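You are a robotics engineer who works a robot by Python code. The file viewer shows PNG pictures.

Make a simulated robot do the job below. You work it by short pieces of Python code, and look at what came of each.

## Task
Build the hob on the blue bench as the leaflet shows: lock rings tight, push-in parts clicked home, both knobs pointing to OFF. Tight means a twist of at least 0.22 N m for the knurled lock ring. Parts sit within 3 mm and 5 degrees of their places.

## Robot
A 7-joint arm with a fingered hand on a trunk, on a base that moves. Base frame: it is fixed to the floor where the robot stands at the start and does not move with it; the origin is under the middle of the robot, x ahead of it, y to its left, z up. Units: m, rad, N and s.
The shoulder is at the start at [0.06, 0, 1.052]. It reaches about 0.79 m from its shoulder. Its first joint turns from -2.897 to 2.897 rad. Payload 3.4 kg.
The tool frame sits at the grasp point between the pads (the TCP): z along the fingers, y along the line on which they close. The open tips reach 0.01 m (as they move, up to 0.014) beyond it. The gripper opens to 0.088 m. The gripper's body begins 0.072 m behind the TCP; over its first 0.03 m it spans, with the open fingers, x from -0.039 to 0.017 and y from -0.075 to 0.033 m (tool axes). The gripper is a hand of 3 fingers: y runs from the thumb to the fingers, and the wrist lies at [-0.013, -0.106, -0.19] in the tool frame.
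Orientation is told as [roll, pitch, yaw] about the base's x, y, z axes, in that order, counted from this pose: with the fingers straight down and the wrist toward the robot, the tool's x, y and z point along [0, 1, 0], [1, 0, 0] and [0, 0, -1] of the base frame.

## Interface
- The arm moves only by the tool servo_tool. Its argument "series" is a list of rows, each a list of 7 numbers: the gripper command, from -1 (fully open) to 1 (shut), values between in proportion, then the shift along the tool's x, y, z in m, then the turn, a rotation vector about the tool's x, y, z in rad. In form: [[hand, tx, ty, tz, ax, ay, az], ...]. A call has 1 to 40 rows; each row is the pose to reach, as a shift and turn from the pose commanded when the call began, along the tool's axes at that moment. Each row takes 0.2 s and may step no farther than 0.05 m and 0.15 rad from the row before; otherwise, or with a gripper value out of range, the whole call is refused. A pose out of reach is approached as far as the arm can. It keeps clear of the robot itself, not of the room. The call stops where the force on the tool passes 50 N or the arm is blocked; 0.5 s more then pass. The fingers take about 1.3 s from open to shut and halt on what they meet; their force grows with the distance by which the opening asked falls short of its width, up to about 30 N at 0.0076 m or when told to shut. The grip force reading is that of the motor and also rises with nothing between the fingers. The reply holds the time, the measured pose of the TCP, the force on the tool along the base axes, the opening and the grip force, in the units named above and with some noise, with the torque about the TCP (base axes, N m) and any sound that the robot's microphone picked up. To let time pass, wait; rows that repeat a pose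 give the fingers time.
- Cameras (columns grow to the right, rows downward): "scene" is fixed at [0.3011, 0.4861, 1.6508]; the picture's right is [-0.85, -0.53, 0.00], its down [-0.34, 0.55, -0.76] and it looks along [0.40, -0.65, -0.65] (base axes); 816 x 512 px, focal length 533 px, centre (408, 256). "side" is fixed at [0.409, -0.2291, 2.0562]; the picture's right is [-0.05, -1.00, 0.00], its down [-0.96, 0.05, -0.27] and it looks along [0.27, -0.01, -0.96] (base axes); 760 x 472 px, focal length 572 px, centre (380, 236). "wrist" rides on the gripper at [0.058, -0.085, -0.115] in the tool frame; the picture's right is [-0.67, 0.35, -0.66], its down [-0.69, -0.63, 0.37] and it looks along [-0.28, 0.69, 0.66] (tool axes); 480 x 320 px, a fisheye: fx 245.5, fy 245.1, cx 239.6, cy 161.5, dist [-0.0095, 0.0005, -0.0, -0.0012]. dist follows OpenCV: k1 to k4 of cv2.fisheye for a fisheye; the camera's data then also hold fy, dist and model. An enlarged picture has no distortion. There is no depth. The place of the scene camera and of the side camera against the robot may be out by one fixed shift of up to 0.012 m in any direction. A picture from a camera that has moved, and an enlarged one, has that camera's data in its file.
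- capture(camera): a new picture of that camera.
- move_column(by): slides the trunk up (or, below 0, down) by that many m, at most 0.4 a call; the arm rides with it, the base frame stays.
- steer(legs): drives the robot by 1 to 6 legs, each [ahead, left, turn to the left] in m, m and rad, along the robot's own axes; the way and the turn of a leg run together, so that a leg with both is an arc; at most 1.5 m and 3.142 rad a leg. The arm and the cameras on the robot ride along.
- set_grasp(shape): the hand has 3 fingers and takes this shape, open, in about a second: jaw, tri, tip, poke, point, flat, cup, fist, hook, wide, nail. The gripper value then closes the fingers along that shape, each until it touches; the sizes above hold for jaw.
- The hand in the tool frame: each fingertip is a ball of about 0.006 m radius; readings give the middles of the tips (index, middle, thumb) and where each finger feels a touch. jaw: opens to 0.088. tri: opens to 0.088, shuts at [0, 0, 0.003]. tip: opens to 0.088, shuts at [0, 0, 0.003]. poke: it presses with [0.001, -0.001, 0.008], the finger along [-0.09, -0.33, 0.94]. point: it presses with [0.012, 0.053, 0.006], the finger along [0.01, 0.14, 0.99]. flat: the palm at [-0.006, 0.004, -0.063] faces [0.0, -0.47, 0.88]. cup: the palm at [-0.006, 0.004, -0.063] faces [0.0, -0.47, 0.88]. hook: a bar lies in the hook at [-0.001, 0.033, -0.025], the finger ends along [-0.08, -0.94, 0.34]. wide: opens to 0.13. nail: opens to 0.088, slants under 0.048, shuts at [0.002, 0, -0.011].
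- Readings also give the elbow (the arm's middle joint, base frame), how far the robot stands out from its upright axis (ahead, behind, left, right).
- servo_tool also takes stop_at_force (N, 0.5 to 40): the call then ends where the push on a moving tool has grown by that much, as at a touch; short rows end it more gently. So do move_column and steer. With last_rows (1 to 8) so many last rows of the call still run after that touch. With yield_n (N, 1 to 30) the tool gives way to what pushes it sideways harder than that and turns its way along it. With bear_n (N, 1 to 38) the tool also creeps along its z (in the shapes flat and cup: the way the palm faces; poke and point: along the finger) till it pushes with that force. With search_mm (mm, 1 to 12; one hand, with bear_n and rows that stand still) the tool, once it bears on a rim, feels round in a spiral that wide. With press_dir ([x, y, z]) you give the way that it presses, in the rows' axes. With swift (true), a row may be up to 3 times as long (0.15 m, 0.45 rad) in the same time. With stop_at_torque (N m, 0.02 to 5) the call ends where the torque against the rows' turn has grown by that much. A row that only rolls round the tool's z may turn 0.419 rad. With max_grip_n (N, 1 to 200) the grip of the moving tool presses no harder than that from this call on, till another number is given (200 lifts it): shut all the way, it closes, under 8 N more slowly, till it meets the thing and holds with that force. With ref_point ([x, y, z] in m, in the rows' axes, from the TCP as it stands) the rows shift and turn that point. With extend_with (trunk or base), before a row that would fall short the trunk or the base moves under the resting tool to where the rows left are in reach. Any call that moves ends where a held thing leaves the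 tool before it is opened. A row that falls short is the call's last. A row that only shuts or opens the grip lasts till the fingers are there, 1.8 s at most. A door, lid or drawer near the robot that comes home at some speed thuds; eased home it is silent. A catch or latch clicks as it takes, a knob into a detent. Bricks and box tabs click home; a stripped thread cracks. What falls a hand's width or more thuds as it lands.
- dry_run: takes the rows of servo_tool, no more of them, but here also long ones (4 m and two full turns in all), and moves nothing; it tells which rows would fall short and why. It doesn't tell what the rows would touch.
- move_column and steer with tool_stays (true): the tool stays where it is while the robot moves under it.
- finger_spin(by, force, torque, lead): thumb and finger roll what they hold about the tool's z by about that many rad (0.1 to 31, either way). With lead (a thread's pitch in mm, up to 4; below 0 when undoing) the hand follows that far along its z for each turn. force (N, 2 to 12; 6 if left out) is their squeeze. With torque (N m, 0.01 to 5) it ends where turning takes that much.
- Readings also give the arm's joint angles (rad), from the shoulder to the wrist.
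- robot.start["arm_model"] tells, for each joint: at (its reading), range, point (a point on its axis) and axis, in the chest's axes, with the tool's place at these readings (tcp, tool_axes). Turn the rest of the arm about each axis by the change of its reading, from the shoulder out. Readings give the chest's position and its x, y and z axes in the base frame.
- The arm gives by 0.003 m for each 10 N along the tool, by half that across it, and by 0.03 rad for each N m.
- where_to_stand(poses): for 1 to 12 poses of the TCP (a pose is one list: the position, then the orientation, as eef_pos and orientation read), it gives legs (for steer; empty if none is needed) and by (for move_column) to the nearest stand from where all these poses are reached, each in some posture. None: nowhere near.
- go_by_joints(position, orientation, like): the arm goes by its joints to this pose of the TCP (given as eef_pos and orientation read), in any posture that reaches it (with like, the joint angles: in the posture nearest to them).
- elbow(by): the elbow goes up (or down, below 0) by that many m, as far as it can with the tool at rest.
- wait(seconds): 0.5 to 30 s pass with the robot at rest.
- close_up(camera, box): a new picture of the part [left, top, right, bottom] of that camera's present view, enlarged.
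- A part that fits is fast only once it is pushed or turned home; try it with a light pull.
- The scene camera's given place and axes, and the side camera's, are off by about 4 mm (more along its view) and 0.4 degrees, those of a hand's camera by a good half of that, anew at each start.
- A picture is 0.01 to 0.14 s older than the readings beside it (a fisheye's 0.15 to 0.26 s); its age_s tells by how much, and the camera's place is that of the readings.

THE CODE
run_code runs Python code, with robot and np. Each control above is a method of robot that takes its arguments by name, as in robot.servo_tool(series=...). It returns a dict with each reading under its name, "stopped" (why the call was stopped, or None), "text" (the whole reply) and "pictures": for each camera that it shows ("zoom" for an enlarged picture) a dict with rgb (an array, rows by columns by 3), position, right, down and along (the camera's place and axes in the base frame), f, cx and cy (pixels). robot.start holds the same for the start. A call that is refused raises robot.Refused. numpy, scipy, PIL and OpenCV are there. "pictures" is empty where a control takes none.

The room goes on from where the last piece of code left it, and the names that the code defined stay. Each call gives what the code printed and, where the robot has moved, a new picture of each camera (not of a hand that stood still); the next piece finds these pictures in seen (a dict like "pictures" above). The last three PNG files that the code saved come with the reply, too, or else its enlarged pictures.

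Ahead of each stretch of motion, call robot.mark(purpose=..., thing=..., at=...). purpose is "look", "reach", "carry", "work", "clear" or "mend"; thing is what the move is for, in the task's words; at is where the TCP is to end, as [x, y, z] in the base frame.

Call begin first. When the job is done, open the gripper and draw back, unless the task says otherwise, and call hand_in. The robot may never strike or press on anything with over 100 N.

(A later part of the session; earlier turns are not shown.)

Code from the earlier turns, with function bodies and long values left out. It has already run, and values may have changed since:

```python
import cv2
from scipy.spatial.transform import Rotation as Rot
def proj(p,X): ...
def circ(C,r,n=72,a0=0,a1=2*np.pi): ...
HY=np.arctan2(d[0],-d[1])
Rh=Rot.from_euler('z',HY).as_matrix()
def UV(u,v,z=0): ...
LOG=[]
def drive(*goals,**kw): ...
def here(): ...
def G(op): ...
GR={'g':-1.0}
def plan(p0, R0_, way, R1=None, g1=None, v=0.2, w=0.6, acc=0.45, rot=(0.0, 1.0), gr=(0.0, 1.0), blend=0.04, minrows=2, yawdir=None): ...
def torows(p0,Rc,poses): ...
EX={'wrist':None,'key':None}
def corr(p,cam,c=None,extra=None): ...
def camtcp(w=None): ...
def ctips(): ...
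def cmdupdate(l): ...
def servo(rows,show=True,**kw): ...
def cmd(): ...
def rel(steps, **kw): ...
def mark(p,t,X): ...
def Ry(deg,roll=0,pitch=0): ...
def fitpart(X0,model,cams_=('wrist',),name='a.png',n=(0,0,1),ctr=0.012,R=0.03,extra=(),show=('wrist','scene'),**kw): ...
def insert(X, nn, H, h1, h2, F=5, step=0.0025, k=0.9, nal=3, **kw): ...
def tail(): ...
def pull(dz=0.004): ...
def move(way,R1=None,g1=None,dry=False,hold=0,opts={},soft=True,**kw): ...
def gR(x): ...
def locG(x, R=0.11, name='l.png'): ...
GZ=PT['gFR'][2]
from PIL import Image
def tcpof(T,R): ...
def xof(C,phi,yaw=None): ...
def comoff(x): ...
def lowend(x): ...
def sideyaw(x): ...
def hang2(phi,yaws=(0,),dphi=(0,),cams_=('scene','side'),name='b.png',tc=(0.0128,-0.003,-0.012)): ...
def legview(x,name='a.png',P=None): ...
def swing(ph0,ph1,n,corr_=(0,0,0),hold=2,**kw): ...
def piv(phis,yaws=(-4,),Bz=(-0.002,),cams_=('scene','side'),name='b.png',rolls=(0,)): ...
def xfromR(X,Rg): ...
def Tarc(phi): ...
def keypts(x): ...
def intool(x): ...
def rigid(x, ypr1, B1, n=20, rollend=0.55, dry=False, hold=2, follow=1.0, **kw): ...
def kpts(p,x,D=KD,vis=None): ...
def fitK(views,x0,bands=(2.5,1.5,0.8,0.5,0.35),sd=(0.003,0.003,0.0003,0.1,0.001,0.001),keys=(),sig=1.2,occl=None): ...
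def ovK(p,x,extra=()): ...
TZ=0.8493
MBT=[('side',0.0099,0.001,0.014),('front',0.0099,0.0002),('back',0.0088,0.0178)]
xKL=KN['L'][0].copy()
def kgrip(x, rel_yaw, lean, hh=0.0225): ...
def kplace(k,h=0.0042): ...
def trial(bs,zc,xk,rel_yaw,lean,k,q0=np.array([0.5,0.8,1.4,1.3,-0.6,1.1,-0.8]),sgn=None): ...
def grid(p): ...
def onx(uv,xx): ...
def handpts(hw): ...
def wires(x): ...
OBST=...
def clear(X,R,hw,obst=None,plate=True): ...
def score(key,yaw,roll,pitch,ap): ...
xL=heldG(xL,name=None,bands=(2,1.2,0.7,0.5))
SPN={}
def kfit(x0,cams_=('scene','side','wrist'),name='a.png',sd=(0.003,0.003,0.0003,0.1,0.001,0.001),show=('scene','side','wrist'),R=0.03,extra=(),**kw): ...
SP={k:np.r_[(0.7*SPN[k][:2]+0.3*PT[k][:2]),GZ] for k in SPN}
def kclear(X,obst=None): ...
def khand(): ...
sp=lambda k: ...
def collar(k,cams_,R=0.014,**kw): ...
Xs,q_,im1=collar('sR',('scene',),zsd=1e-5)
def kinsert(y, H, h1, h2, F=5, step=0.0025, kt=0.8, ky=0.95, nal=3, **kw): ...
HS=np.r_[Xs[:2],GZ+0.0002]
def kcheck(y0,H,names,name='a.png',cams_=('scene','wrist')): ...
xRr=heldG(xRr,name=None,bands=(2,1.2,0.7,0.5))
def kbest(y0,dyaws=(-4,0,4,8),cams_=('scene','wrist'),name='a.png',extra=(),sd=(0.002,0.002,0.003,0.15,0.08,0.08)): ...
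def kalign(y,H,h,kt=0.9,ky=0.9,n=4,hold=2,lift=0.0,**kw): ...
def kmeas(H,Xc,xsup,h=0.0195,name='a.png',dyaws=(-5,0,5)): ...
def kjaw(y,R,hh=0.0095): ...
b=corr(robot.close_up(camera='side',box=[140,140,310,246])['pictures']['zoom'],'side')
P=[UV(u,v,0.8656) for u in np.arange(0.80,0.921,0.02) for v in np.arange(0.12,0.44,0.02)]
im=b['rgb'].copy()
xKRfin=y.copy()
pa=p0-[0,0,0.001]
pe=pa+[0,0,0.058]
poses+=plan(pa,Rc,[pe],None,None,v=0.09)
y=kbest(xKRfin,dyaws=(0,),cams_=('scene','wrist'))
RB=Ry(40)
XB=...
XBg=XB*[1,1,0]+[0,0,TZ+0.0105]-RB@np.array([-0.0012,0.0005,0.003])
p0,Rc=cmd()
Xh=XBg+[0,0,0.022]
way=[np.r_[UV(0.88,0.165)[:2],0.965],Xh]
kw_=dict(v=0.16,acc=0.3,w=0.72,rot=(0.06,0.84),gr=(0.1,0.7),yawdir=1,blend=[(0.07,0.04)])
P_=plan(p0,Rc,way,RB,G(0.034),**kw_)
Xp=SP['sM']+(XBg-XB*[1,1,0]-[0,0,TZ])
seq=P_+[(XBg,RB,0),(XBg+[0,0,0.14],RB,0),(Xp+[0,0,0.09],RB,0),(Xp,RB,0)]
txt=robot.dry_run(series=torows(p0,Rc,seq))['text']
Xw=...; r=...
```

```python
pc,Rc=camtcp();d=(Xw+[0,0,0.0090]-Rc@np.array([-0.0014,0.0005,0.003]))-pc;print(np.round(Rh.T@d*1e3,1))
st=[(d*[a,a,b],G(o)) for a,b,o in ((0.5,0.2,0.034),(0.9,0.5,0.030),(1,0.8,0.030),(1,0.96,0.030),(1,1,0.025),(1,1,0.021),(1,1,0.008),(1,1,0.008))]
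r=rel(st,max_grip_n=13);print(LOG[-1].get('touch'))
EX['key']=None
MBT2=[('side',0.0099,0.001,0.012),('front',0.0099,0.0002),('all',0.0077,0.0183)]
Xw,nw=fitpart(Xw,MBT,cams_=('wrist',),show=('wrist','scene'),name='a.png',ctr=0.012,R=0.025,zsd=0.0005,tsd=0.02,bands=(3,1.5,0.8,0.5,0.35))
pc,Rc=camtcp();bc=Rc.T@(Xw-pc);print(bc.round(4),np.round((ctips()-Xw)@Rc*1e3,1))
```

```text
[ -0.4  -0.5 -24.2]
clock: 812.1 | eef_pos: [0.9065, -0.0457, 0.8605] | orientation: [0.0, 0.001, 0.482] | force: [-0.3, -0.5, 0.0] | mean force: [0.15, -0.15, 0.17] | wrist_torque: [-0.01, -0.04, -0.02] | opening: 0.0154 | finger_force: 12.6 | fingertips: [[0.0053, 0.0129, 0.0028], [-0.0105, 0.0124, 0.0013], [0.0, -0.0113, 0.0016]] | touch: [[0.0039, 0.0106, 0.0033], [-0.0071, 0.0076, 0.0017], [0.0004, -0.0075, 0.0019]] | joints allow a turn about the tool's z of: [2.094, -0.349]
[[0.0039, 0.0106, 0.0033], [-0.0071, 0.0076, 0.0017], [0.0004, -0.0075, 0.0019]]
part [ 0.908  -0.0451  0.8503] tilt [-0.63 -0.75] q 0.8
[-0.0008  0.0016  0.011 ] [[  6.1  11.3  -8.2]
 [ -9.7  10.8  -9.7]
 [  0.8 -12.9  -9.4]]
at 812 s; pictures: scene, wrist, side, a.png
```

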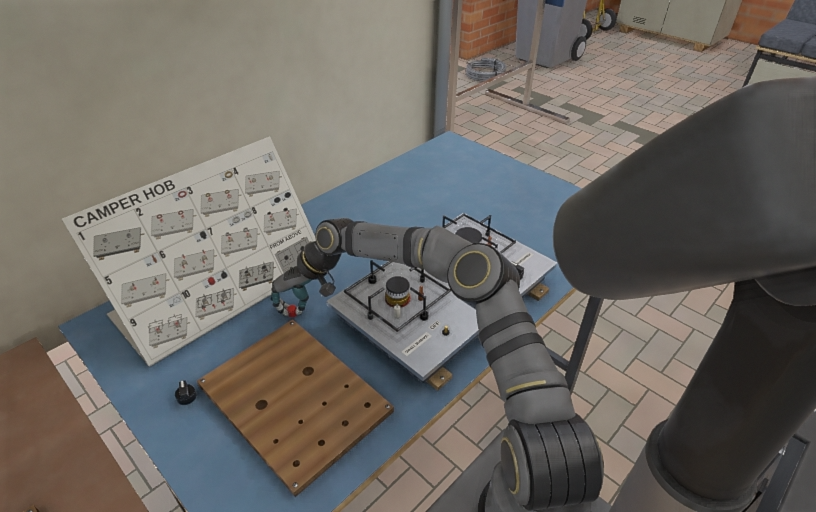

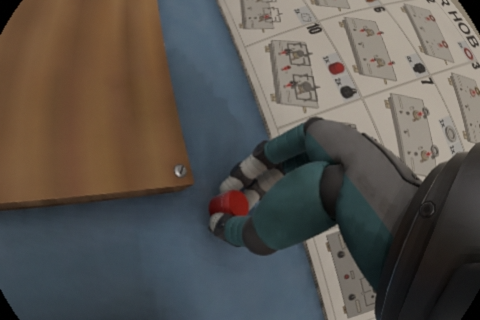

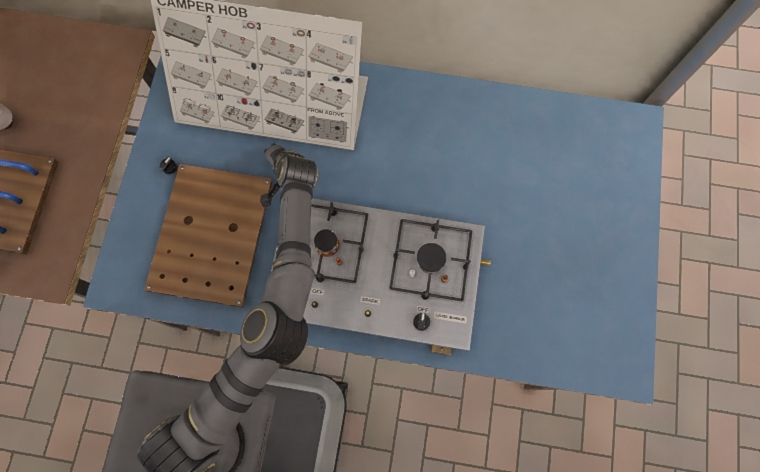

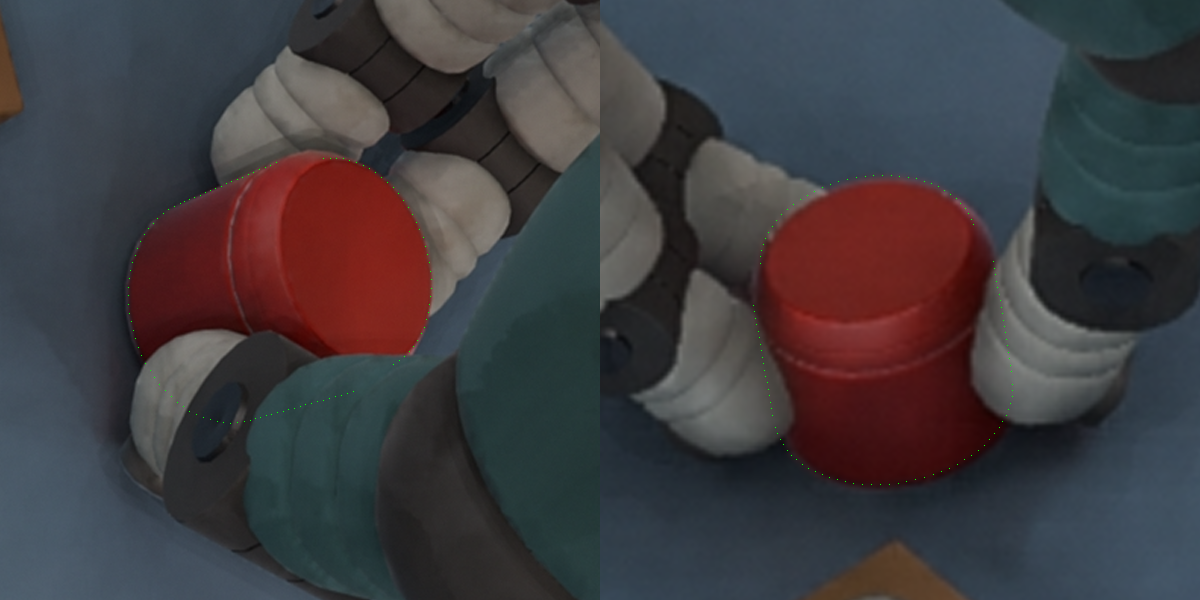

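```python
HM=np.r_[SPN['sM'][:2],GZ+0.0002]
p0,Rc=cmd();pe=HM+[0,0,0.021]-Rc@bc
mark('carry','button',pe-[0,0,0.017])
way=[np.r_[(p0+Rh@[-0.01,0,0])[:2],1.0],np.r_[pe[:2],1.0],pe];kw_=dict(v=0.16,acc=0.3,blend=[(0.05,0.05),(0.04,0.03)])
P_=plan(p0,Rc,way,None,None,**kw_);print(len(P_),[int(clear(p,R,13,plate=False)*1e3) for p,R,g in P_],[int(kclear(p+R@bc)*1e3) for p,R,g in P_])
r=move(way,None,None,hold=3,**kw_);print(LOG[-1].get('touch'))
def bmeas(h,name='a.png',cams_=('wrist','scene')):
    EX['key']=None;locG(xL,name=None);pc,Rc=camtcp()
    X,nn=fitpart(pc+Rc@bc,MBT,cams_=cams_,show=('wrist','scene'),name=name,ctr=0.002,R=0.028,zsd=0.002,tsd=0.03,bands=(2.5,1.5,0.8,0.5,0.35),extra=[circ(HM+[0,0,0.0002],0.007),circ(HM+[0,0,0.0042],0.007)])
    print('off',np.round(Rh.T@(X-HM)*1e3,2),'in tool',np.round(Rc.T@(X-pc)*1e3,1),'meas-cam',np.round(Rh.T@(here()[0]-pc)*1e3,1));return X,nn
Xb_,nb_=bmeas(0.021)
```

```text
20 [50, 62, 72, 82, 90, 82, 66, 57, 54, 37, 28, 27, 30, 37, 53, 58, 55, 30, 13, 8] [112, 103, 94, 91, 91, 82, 65, 55, 50, 34, 24, 25, 24, 32, 48, 55, 53, 26, 8, 3]
clock: 817.9 | eef_pos: [0.5658, -0.2247, 0.9434] | orientation: [0.0, 0.001, 0.482] | force: [-0.5, -0.2, 1.0] | mean force: [0.18, -0.16, -0.16] | wrist_torque: [0.0, 0.0, -0.02] | opening: 0.0157 | finger_force: 9.6 | fingertips: [[0.0053, 0.0129, 0.0028], [-0.0085, 0.0115, 0.0022], [0.0007, -0.0129, 0.0024]] | touch: [[0.0039, 0.0084, 0.0033], [-0.0069, 0.0079, 0.0022], [0.001, -0.009, 0.0028]] | joints allow a turn about the tool's z of: [1.396, -2.094]
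[[0.0039, 0.0084, 0.0033], [-0.0069, 0.0079, 0.0022], [0.001, -0.009, 0.0028]]
support fit q 0.86 corr [-0.79 -1.13 -0.77  1.33 -1.22  0.24]
part [ 0.5662 -0.2249  0.9323] tilt [-3.14  1.53] q 0.62
off [-1.63 -0.58 22.46] in tool [-1.   0.2 10.2] meas-cam [ 0.3 -0.5  0.9]
at 818 s; pictures: scene, wrist, side, a.png
```

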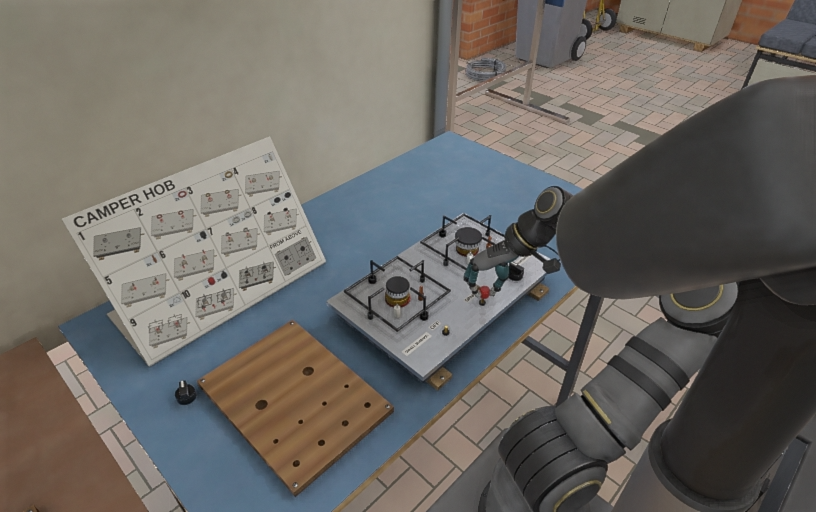

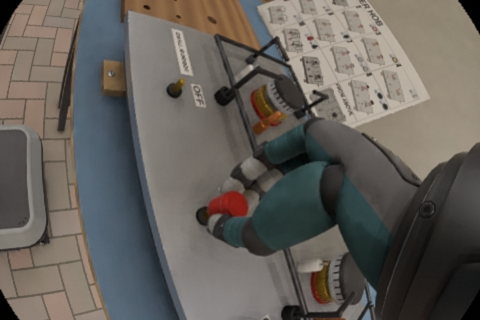

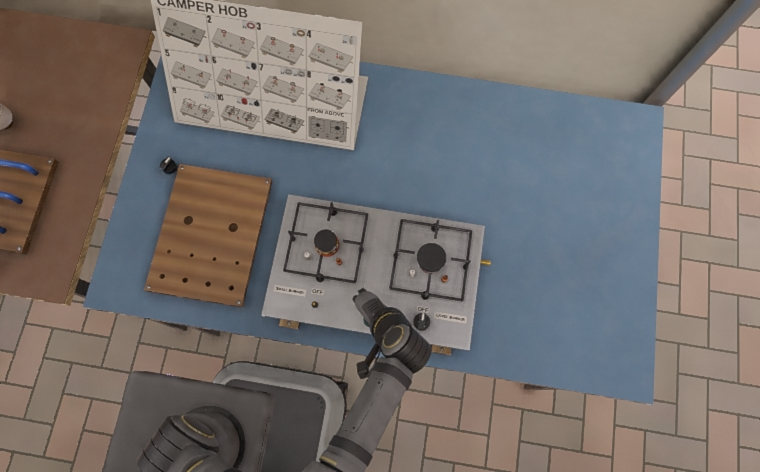

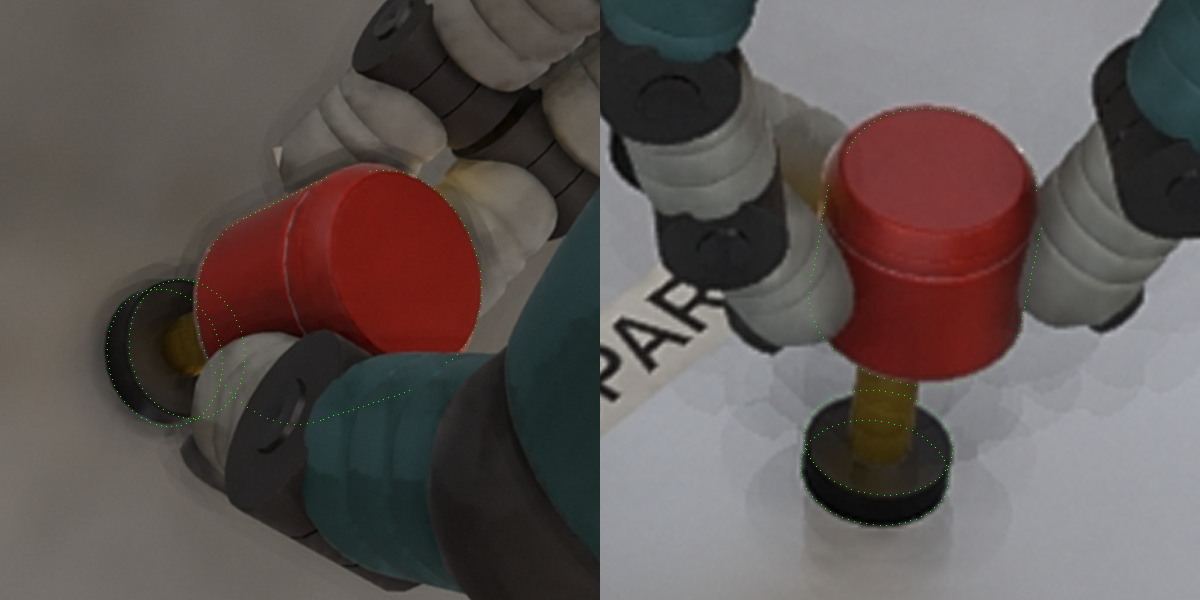

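```python
r=insert(Xb_,nb_,HM,0.019,0.0105,F=4,step=0.0014,k=0.8,nal=3);tail();print(LOG[-1].get('touch'))
Xb_,nb_=bmeas(0.011)
```

```text
clock: 820.4 | eef_pos: [0.5694, -0.2247, 0.9306] | orientation: [0.04, 0.031, 0.485] | force: [-1.0, 0.1, 0.8] | wrist_torque: [0.0, 0.0, 0.0] | opening: 0.0157 | finger_force: 8.7 | fingertips: [[0.0053, 0.0129, 0.0028], [-0.0085, 0.0115, 0.0022], [0.0007, -0.0129, 0.0024]] | touch: [[0.0042, 0.0094, 0.0031], [-0.0071, 0.0081, 0.0019], [0.0012, -0.0091, 0.0013]] | joints allow a turn about the tool's z of: [1.396, -2.094]

[[0.0042, 0.0094, 0.0031], [-0.0071, 0.0081, 0.0019], [0.0012, -0.0091, 0.0013]]
support fit q 0.83 corr [-0.6  -1.21 -0.11 -0.37 -0.77  0.37]
part [ 0.5677 -0.224   0.9211] tilt [0.97 0.75] q 0.77
off [-0.28  0.63 11.29] in tool [-0.7 -0.5  9.8] meas-cam [ 1.4 -1.  -0.3]
at 820 s; pictures: scene, wrist, side, a.png
```

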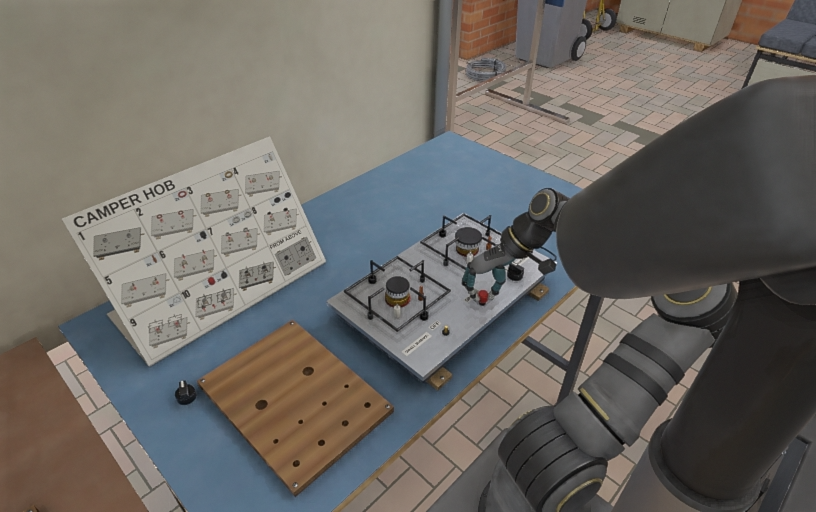

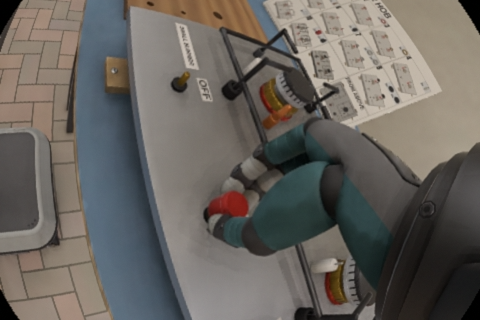

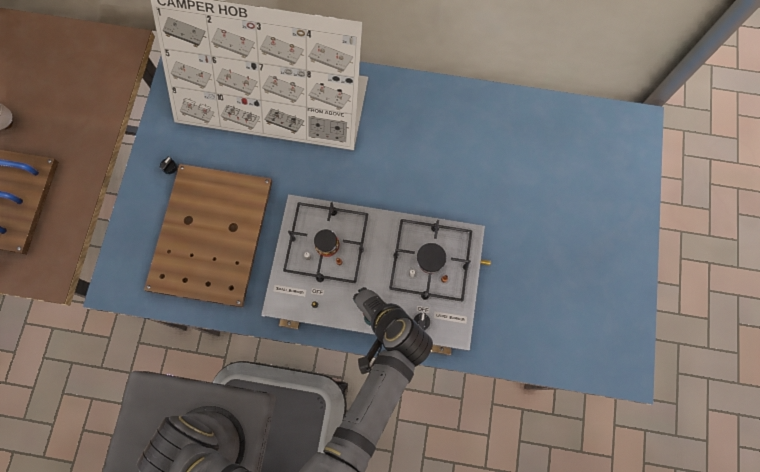

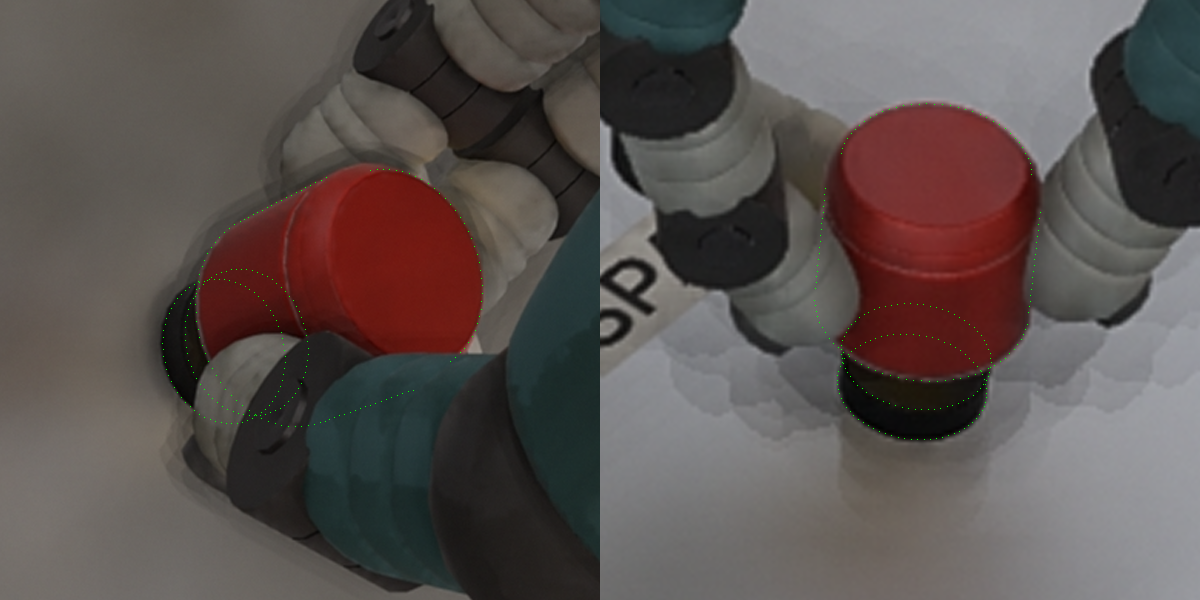

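```python
mark('work','button',cmd()[0]-[0,0,0.0075])
r=rel([((0,0,-z),G(0.002)) for z in (0.0008,0.002,0.0035,0.005,0.0064,0.0076,0.0086,0.0096,0.0105,0.0113)],stop_at_force=10,max_grip_n=14);tail()
Xb_,nb_=bmeas(0.004)
```

```text
clock: 822.8 | eef_pos: [0.5674, -0.225, 0.923] | orientation: [0.039, 0.028, 0.483] | force: [-0.4, -0.9, 7.3] | wrist_torque: [0.04, -0.02, 0.03] | opening: 0.0147 | finger_force: 14.1 | fingertips: [[0.005, 0.012, 0.0029], [-0.0085, 0.0115, 0.0022], [0.0005, -0.0125, 0.0018]] | touch: [[0.0042, 0.0092, 0.0023], [-0.0069, 0.0068, 0.0024], [0.001, -0.009, 0.0016]] | joints allow a turn about the tool's z of: [1.396, -2.094] | heard: snap
heard: snap
support fit q 0.82 corr [-0.52 -1.43  0.63 -0.51 -1.72  0.91]
part [ 0.5685 -0.2244  0.9137] tilt [-4.   -0.39] q 0.78
off [0.53 0.44 3.84] in tool [-1.1  0.7  8.8] meas-cam [-0.2 -1.1  0.4]
at 823 s; pictures: scene, wrist, side, a.png
```

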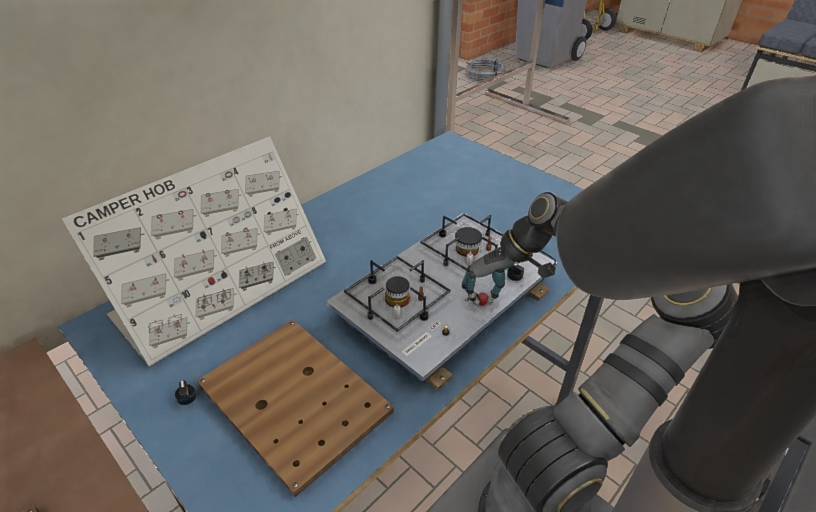

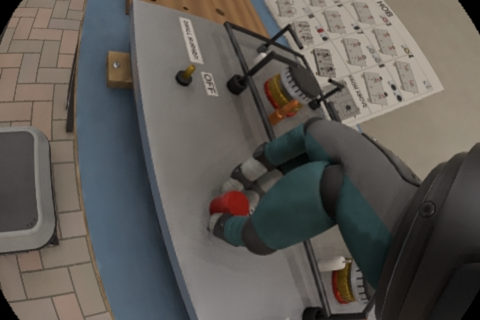

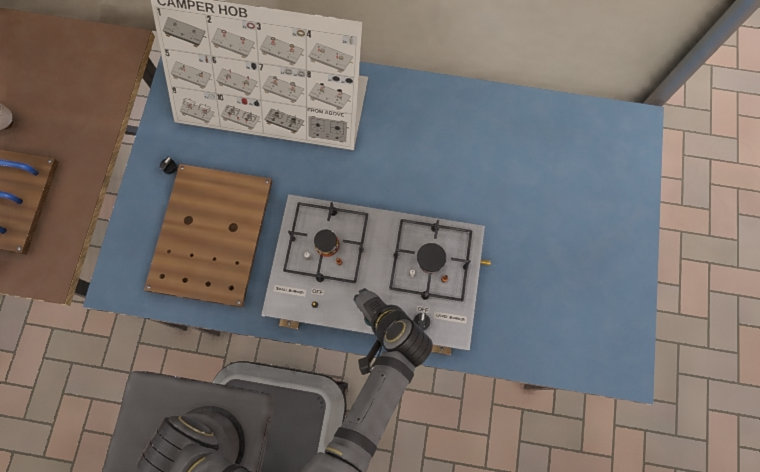

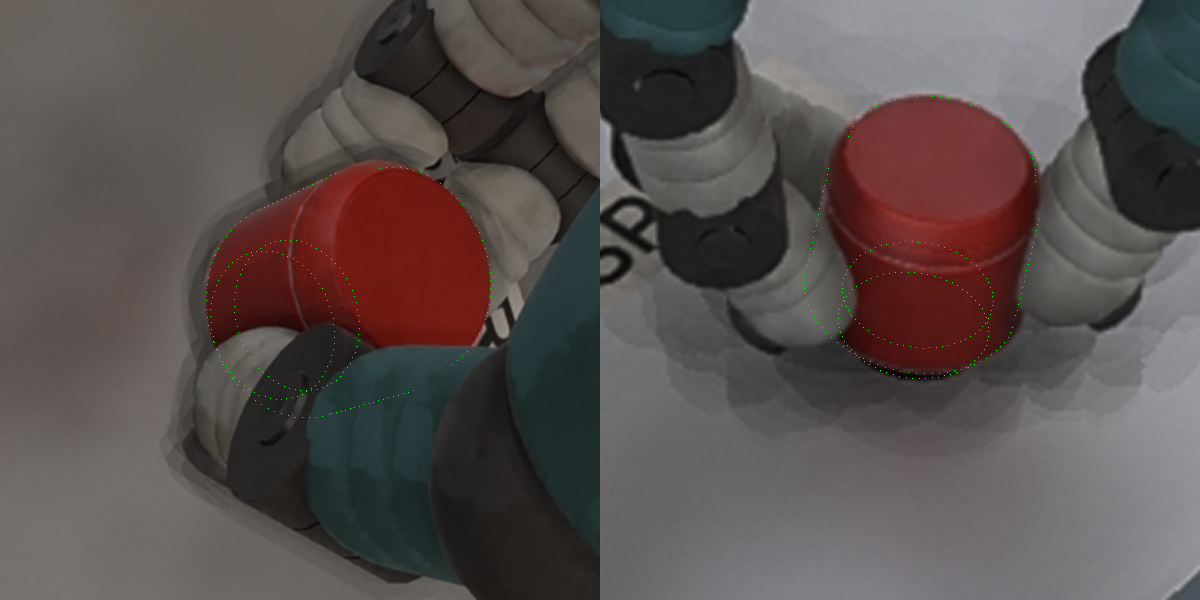

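```python
r=pull(0.0052)
if r['mean force'][2]>-1.5: r=pull(0.001)
Xb_,nb_=bmeas(0.004)
```

```text
clock: 823.7 | eef_pos: [0.5676, -0.2255, 0.9238] | orientation: [0.039, 0.03, 0.483] | force: [-0.1, -0.5, -0.3] | mean force: [0.24, -0.57, 0.11] | wrist_torque: [-0.03, -0.06, 0.03] | opening: 0.0144 | finger_force: 14.5 | fingertips: [[0.0043, 0.0133, 0.0033], [-0.0085, 0.0115, 0.0022], [0.0005, -0.0125, 0.0018]] | touch: [[0.0037, 0.0093, 0.0033], [-0.0066, 0.0075, 0.0015], [0.001, -0.0098, 0.0016]] | joints allow a turn about the tool's z of: [1.396, -2.094]

rose 0.8 mm
clock: 824.6 | eef_pos: [0.5676, -0.226, 0.9241] | orientation: [0.041, 0.03, 0.485] | force: [-0.1, 2.0, -1.7] | mean force: [-0.24, 1.06, -2.22] | wrist_torque: [0.05, -0.07, -0.03] | opening: 0.0142 | finger_force: 13.9 | fingertips: [[0.0043, 0.0133, 0.0033], [-0.0085, 0.0115, 0.0022], [0.0005, -0.0125, 0.0018]] | touch: [[0.0044, 0.0103, 0.0031], [-0.0071, 0.0069, 0.0021], [0.0003, -0.0094, 0.0019]] | joints allow a turn about the tool's z of: [1.396, -2.094]

rose 0.3 mm
support fit q 0.83 corr [-0.84 -0.43  0.16  1.33 -1.29 -0.2 ]
part [ 0.5684 -0.2243  0.9138] tilt [-4.35 -0.37] q 0.79
off [0.47 0.5  3.92] in tool [-0.7  0.7 10.1] meas-cam [-0.  -1.7  0.2]
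at 825 s; pictures: scene, wrist, side, a.png
```

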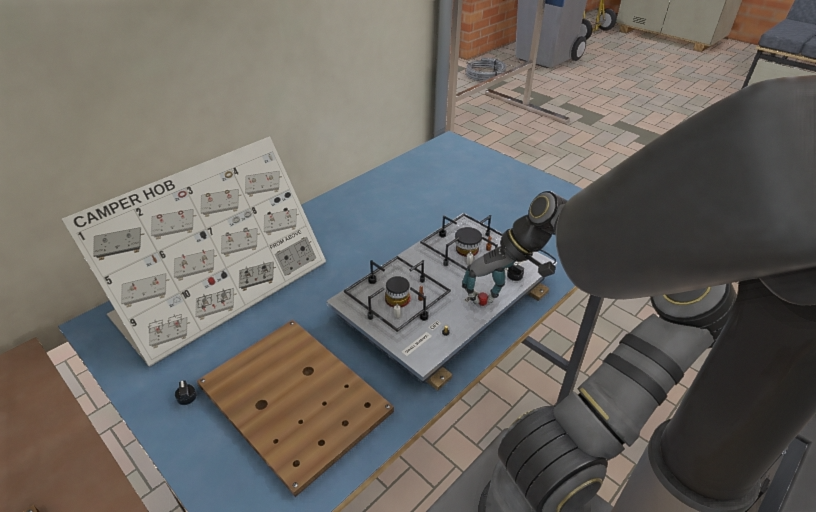

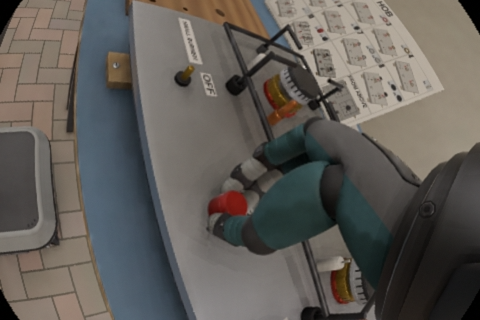

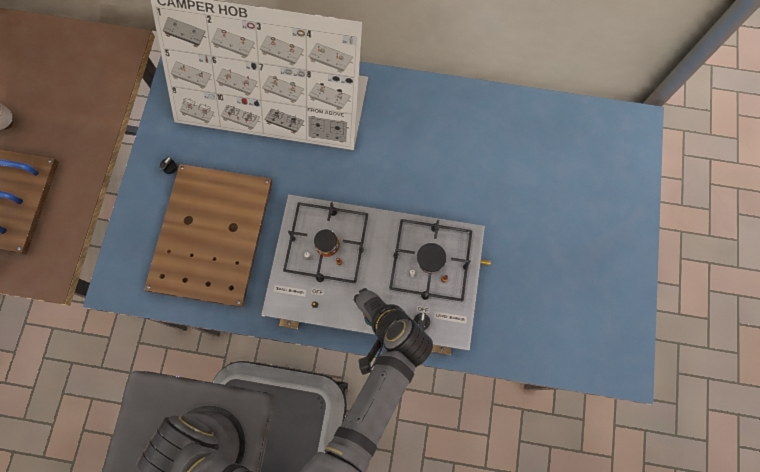

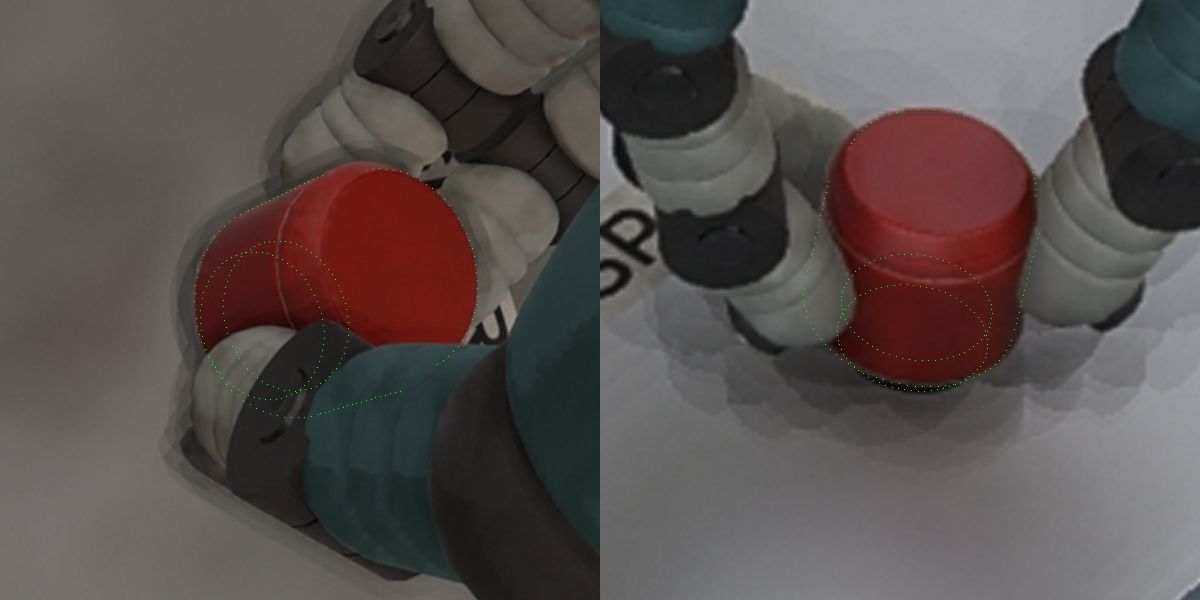

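```python
p0,Rc=cmd();pa=p0-[0,0,0.0008];pe=pa+[0,0,0.028]
mark('clear','button',pe)
poses=[(pa,Rc,G(0.022)),(pa,Rc,G(0.032))];GR['g']=G(0.032)
poses+=plan(pa,Rc,[pe],None,G(0.046),v=0.07);poses+=[poses[-1]];GR['g']=G(0.046)
r=servo(torows(p0,Rc,poses));tail()
EX['key']=None;locG(xL,name=None)
for M in (MBT,[('side',0.0099,0.001,0.013),('front',0.0099,0.0002),('back',0.0085,0.0180)]):
    X,nn=fitpart(HM+[0,0,0.004],M,cams_=('wrist','scene'),show=('wrist','scene'),name='a.png',ctr=0.006,R=0.02,zsd=0.002,tsd=0.05,bands=(2.5,1.5,0.8,0.5,0.35),extra=[circ(HM+[0,0,0.0002],0.007),circ(HM+[0,0,0.0222],0.008)])
    print('off',np.round(Rh.T@(X-HM)*1e3,2))
```

```text
clock: 827.2 | eef_pos: [0.5678, -0.226, 0.9528] | orientation: [0.041, 0.03, 0.484] | force: [0.1, -0.3, -0.9] | wrist_torque: [-0.01, 0.01, 0.01] | opening: 0.0442 | finger_force: 0.1 | fingertips: [[0.0041, 0.0287, 0.0045], [-0.0095, 0.0284, 0.003], [0.0002, -0.0287, 0.0016]] | joints allow a turn about the tool's z of: [1.396, -1.92]

support fit q 0.82 corr [-1.8  -1.    1.6   1.11 -0.87  0.91]
part [ 0.5679 -0.2246  0.9137] tilt [-1.09  0.45] q 0.66
off [0.   0.09 3.83]
part [ 0.5678 -0.2246  0.9138] tilt [-0.21  0.2 ] q 0.77
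off [-0.11  0.12  3.97]
at 827 s; pictures: scene, wrist, side, a.png
```

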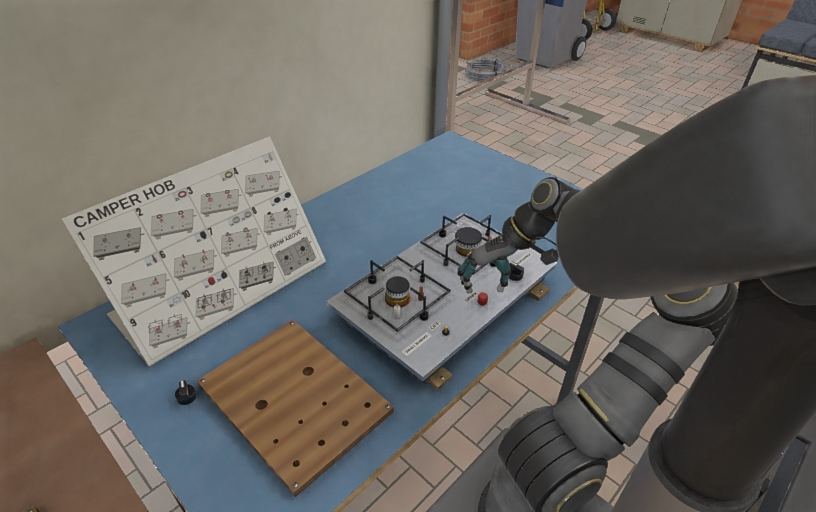

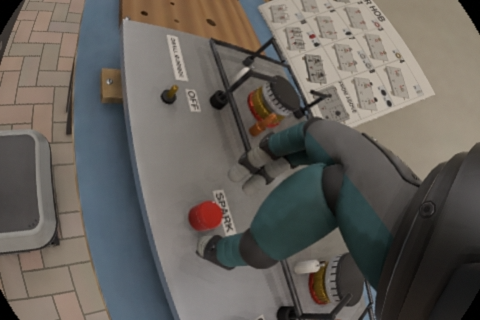

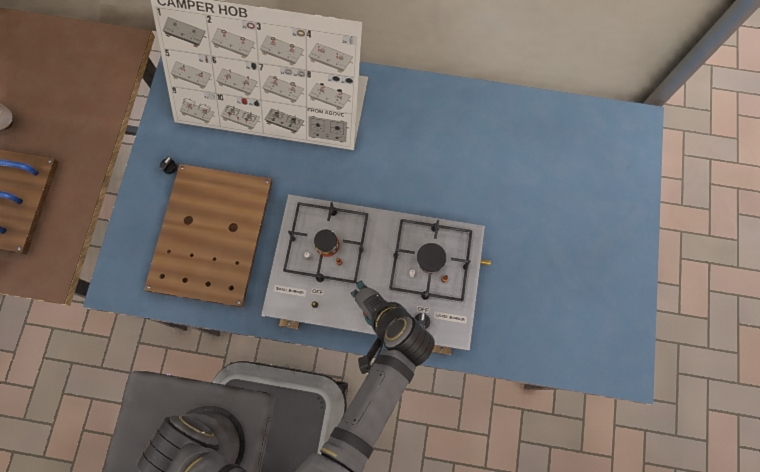

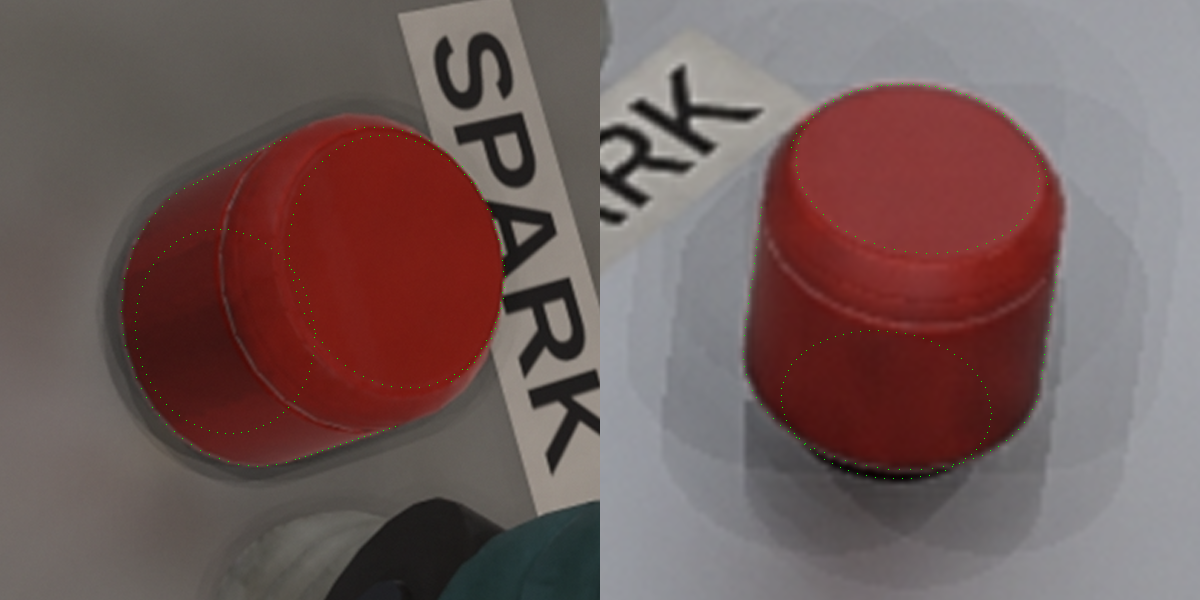

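```python
EX['key']=None
xKL=kbest(xKL,dyaws=(0,),cams_=('scene','side'),sd=(0.002,0.002,0.0003,0.15,0.002,0.002),name=None)
RL=Ry(12)
def kjaw(y,R,hh=0.0095): return y[:3]+[0,0,hh]-R@np.array([-0.0012,0.0008,0.003])
XKg=kjaw(xKL,RL);Xh=XKg+[0,0,0.028];p0,Rc=cmd()
way=[np.r_[(p0+Rh@[-0.005,0.01,0])[:2],1.0],np.r_[(Xh+Rh@[-0.01,-0.015,0])[:2],0.985],Xh];kw_=dict(v=0.2,acc=0.35,rot=(0.1,0.8),blend=[(0.02,0.06),(0.08,0.04)])
P_=plan(p0,Rc,way,RL,None,**kw_);print(len(P_),[int(clear(p,R,29,plate=False)*1e3) for p,R,g in P_])
dyk=HY-xKL[3];R1=Rot.from_euler('z',dyk).as_matrix()@RL;HL=np.r_[SPN['sL'][:2],GZ+0.0002];Xp=kjaw(np.r_[HL+[0,0,0.0035],0,0,0],R1)
seq=P_+[(XKg,RL,0),(XKg+[0,0,0.08],RL,0),(Xp+[0,0,0.06],R1,0),(Xp,R1,0)]
txt=robot.dry_run(series=torows(p0,Rc,seq))['text'];print(txt.split('\nfingertips')[0],'clear at place',[int(clear(Xp,R1,h_,obst=[o for o in OBST if abs(o[2]-0.0035)>1e-6])*1e3) for h_ in (21,29)])
if 'every row is in reach' in txt:
    mark('reach','knob',XKg)
    r=move(way,RL,None,hold=2,**kw_)
    EX['key']=None
    yw=kbest(xKL,dyaws=(0,),cams_=('wrist',),sd=(0.003,0.003,0.0003,0.15,0.002,0.002))
    print('wrist-map',np.round(Rh.T@(yw[:3]-xKL[:3])*1e3,1),'cam-want',np.round(Rh.T@(camtcp()[0]-Xh)*1e3,1),'meas-want',np.round(Rh.T@(here()[0]-Xh)*1e3,1))
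```

```text
[(np.float64(-23.5), 223)]
knob uv [0.8648 0.4024 0.8493] pointer vs OFF -23.5 tilt (uv) [ 0.1 -0.2] q 0.71 312
20 [32, 48, 57, 32, 22, 28, 29, 35, 54, 74, 105, 140, 176, 211, 244, 274, 285, 281, 280, 280]
every row is in reach clear at place [16, 16]
clock: 832.7 | eef_pos: [0.9296, 0.211, 0.89] | orientation: [-0.001, 0.001, -0.006] | force: [0.2, 1.5, -0.3] | mean force: [0.11, 0.13, -0.18] | wrist_torque: [-0.02, -0.01, 0.01] | opening: 0.0446 | finger_force: 0.1 | fingertips: [[0.0041, 0.0287, 0.0045], [-0.0095, 0.0284, 0.003], [0.0002, -0.0287, 0.0016]] | joints allow a turn about the tool's z of: [1.047, -1.222]
[(np.float64(-24.7), 83)]
knob uv [0.8645 0.4009 0.8503] pointer vs OFF -24.7 tilt (uv) [ 0.1 -0.3] q 0.57 145
wrist-map [-0.3 -1.4  1.1] cam-want [-0.1  0.6 -0.5] meas-want [-0.4  0.7  0.2]
at 833 s; pictures: scene, wrist, side, a.png
```

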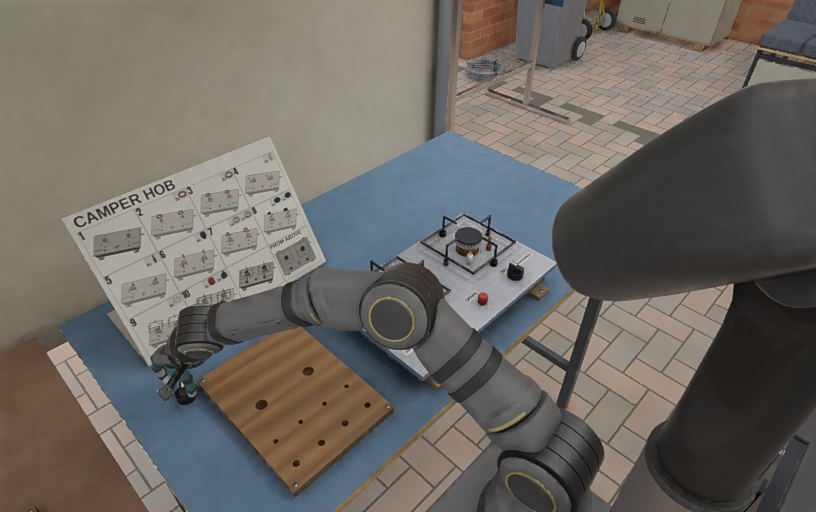

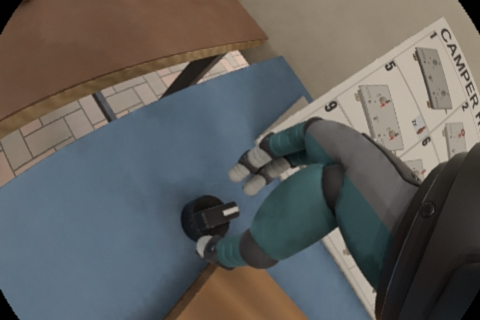

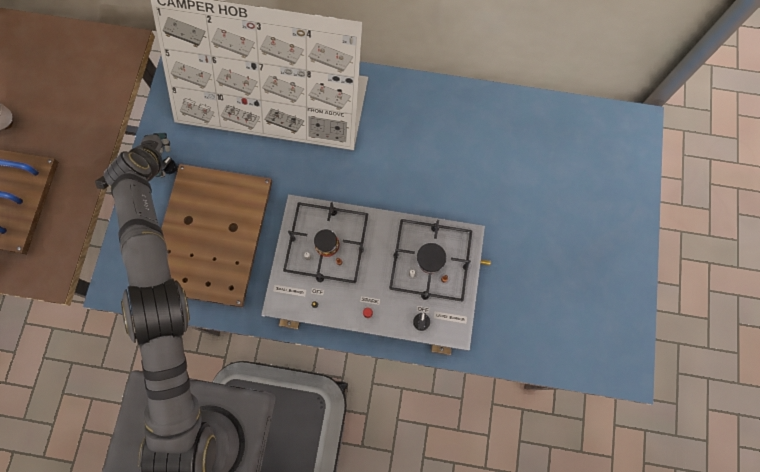

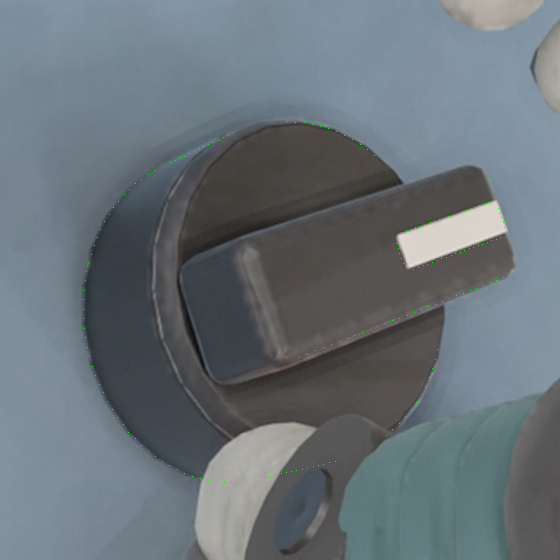

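```python
pc,Rc=camtcp();y_=yw.copy();y_[2]-=0.0003;d=kjaw(y_,Rc)-pc;print(np.round(Rh.T@d*1e3,1))
st=[(d*[a,a,b],G(o)) for a,b,o in ((0.5,0.15,0.046),(0.9,0.42,0.046),(1,0.7,0.046),(1,0.92,0.046),(1,1,0.041),(1,1,0.036),(1,1,0.019),(1,1,0.019))]
r=rel(st,max_grip_n=14);print(LOG[-1].get('touch'))
EX['key']=None;y=kbest(yw,dyaws=(-3,0,3),cams_=('wrist',),sd=(0.003,0.003,0.0005,0.15,0.005,0.005))
T_=ctips();print('tips on knob',np.round((T_-y[:3])@camtcp()[1]*1e3,1).tolist())
pc,Rc=camtcp();kc,kR_=Rc.T@(y[:3]-pc),Rc.T@gR(y);print(kc)
```

```text
[ -0.2  -2.  -26.7]
clock: 835.5 | eef_pos: [0.9285, 0.2091, 0.8629] | orientation: [-0.001, 0.001, -0.006] | force: [-0.2, 0.8, -0.4] | mean force: [0.05, 0.1, 0.12] | wrist_torque: [-0.01, -0.03, 0.0] | opening: 0.0292 | finger_force: 9.7 | fingertips: [[0.0049, 0.0194, 0.0031], [-0.0103, 0.0192, 0.0029], [-0.0005, -0.019, 0.0021]] | touch: [[0.0029, 0.0159, 0.0028], [-0.0094, 0.0153, 0.0034], [-0.0012, -0.0158, 0.0006]] | joints allow a turn about the tool's z of: [1.047, -1.222]
[[0.0029, 0.0159, 0.0028], [-0.0094, 0.0153, 0.0034], [-0.0012, -0.0158, 0.0006]]
[(np.float64(-26.2), 78), (np.float64(-26.2), 78), (np.float64(-26.2), 78)]
knob uv [0.8621 0.4017 0.8504] pointer vs OFF -26.2 tilt (uv) [ 0.7 -0. ] q 0.67 116
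tips on knob [[5.8, 20.2, -9.5], [-9.4, 20.0, -9.7], [0.4, -18.2, -10.5]]
[-0.0009 -0.0008  0.0126]
at 836 s; pictures: scene, wrist, side, a.png
```

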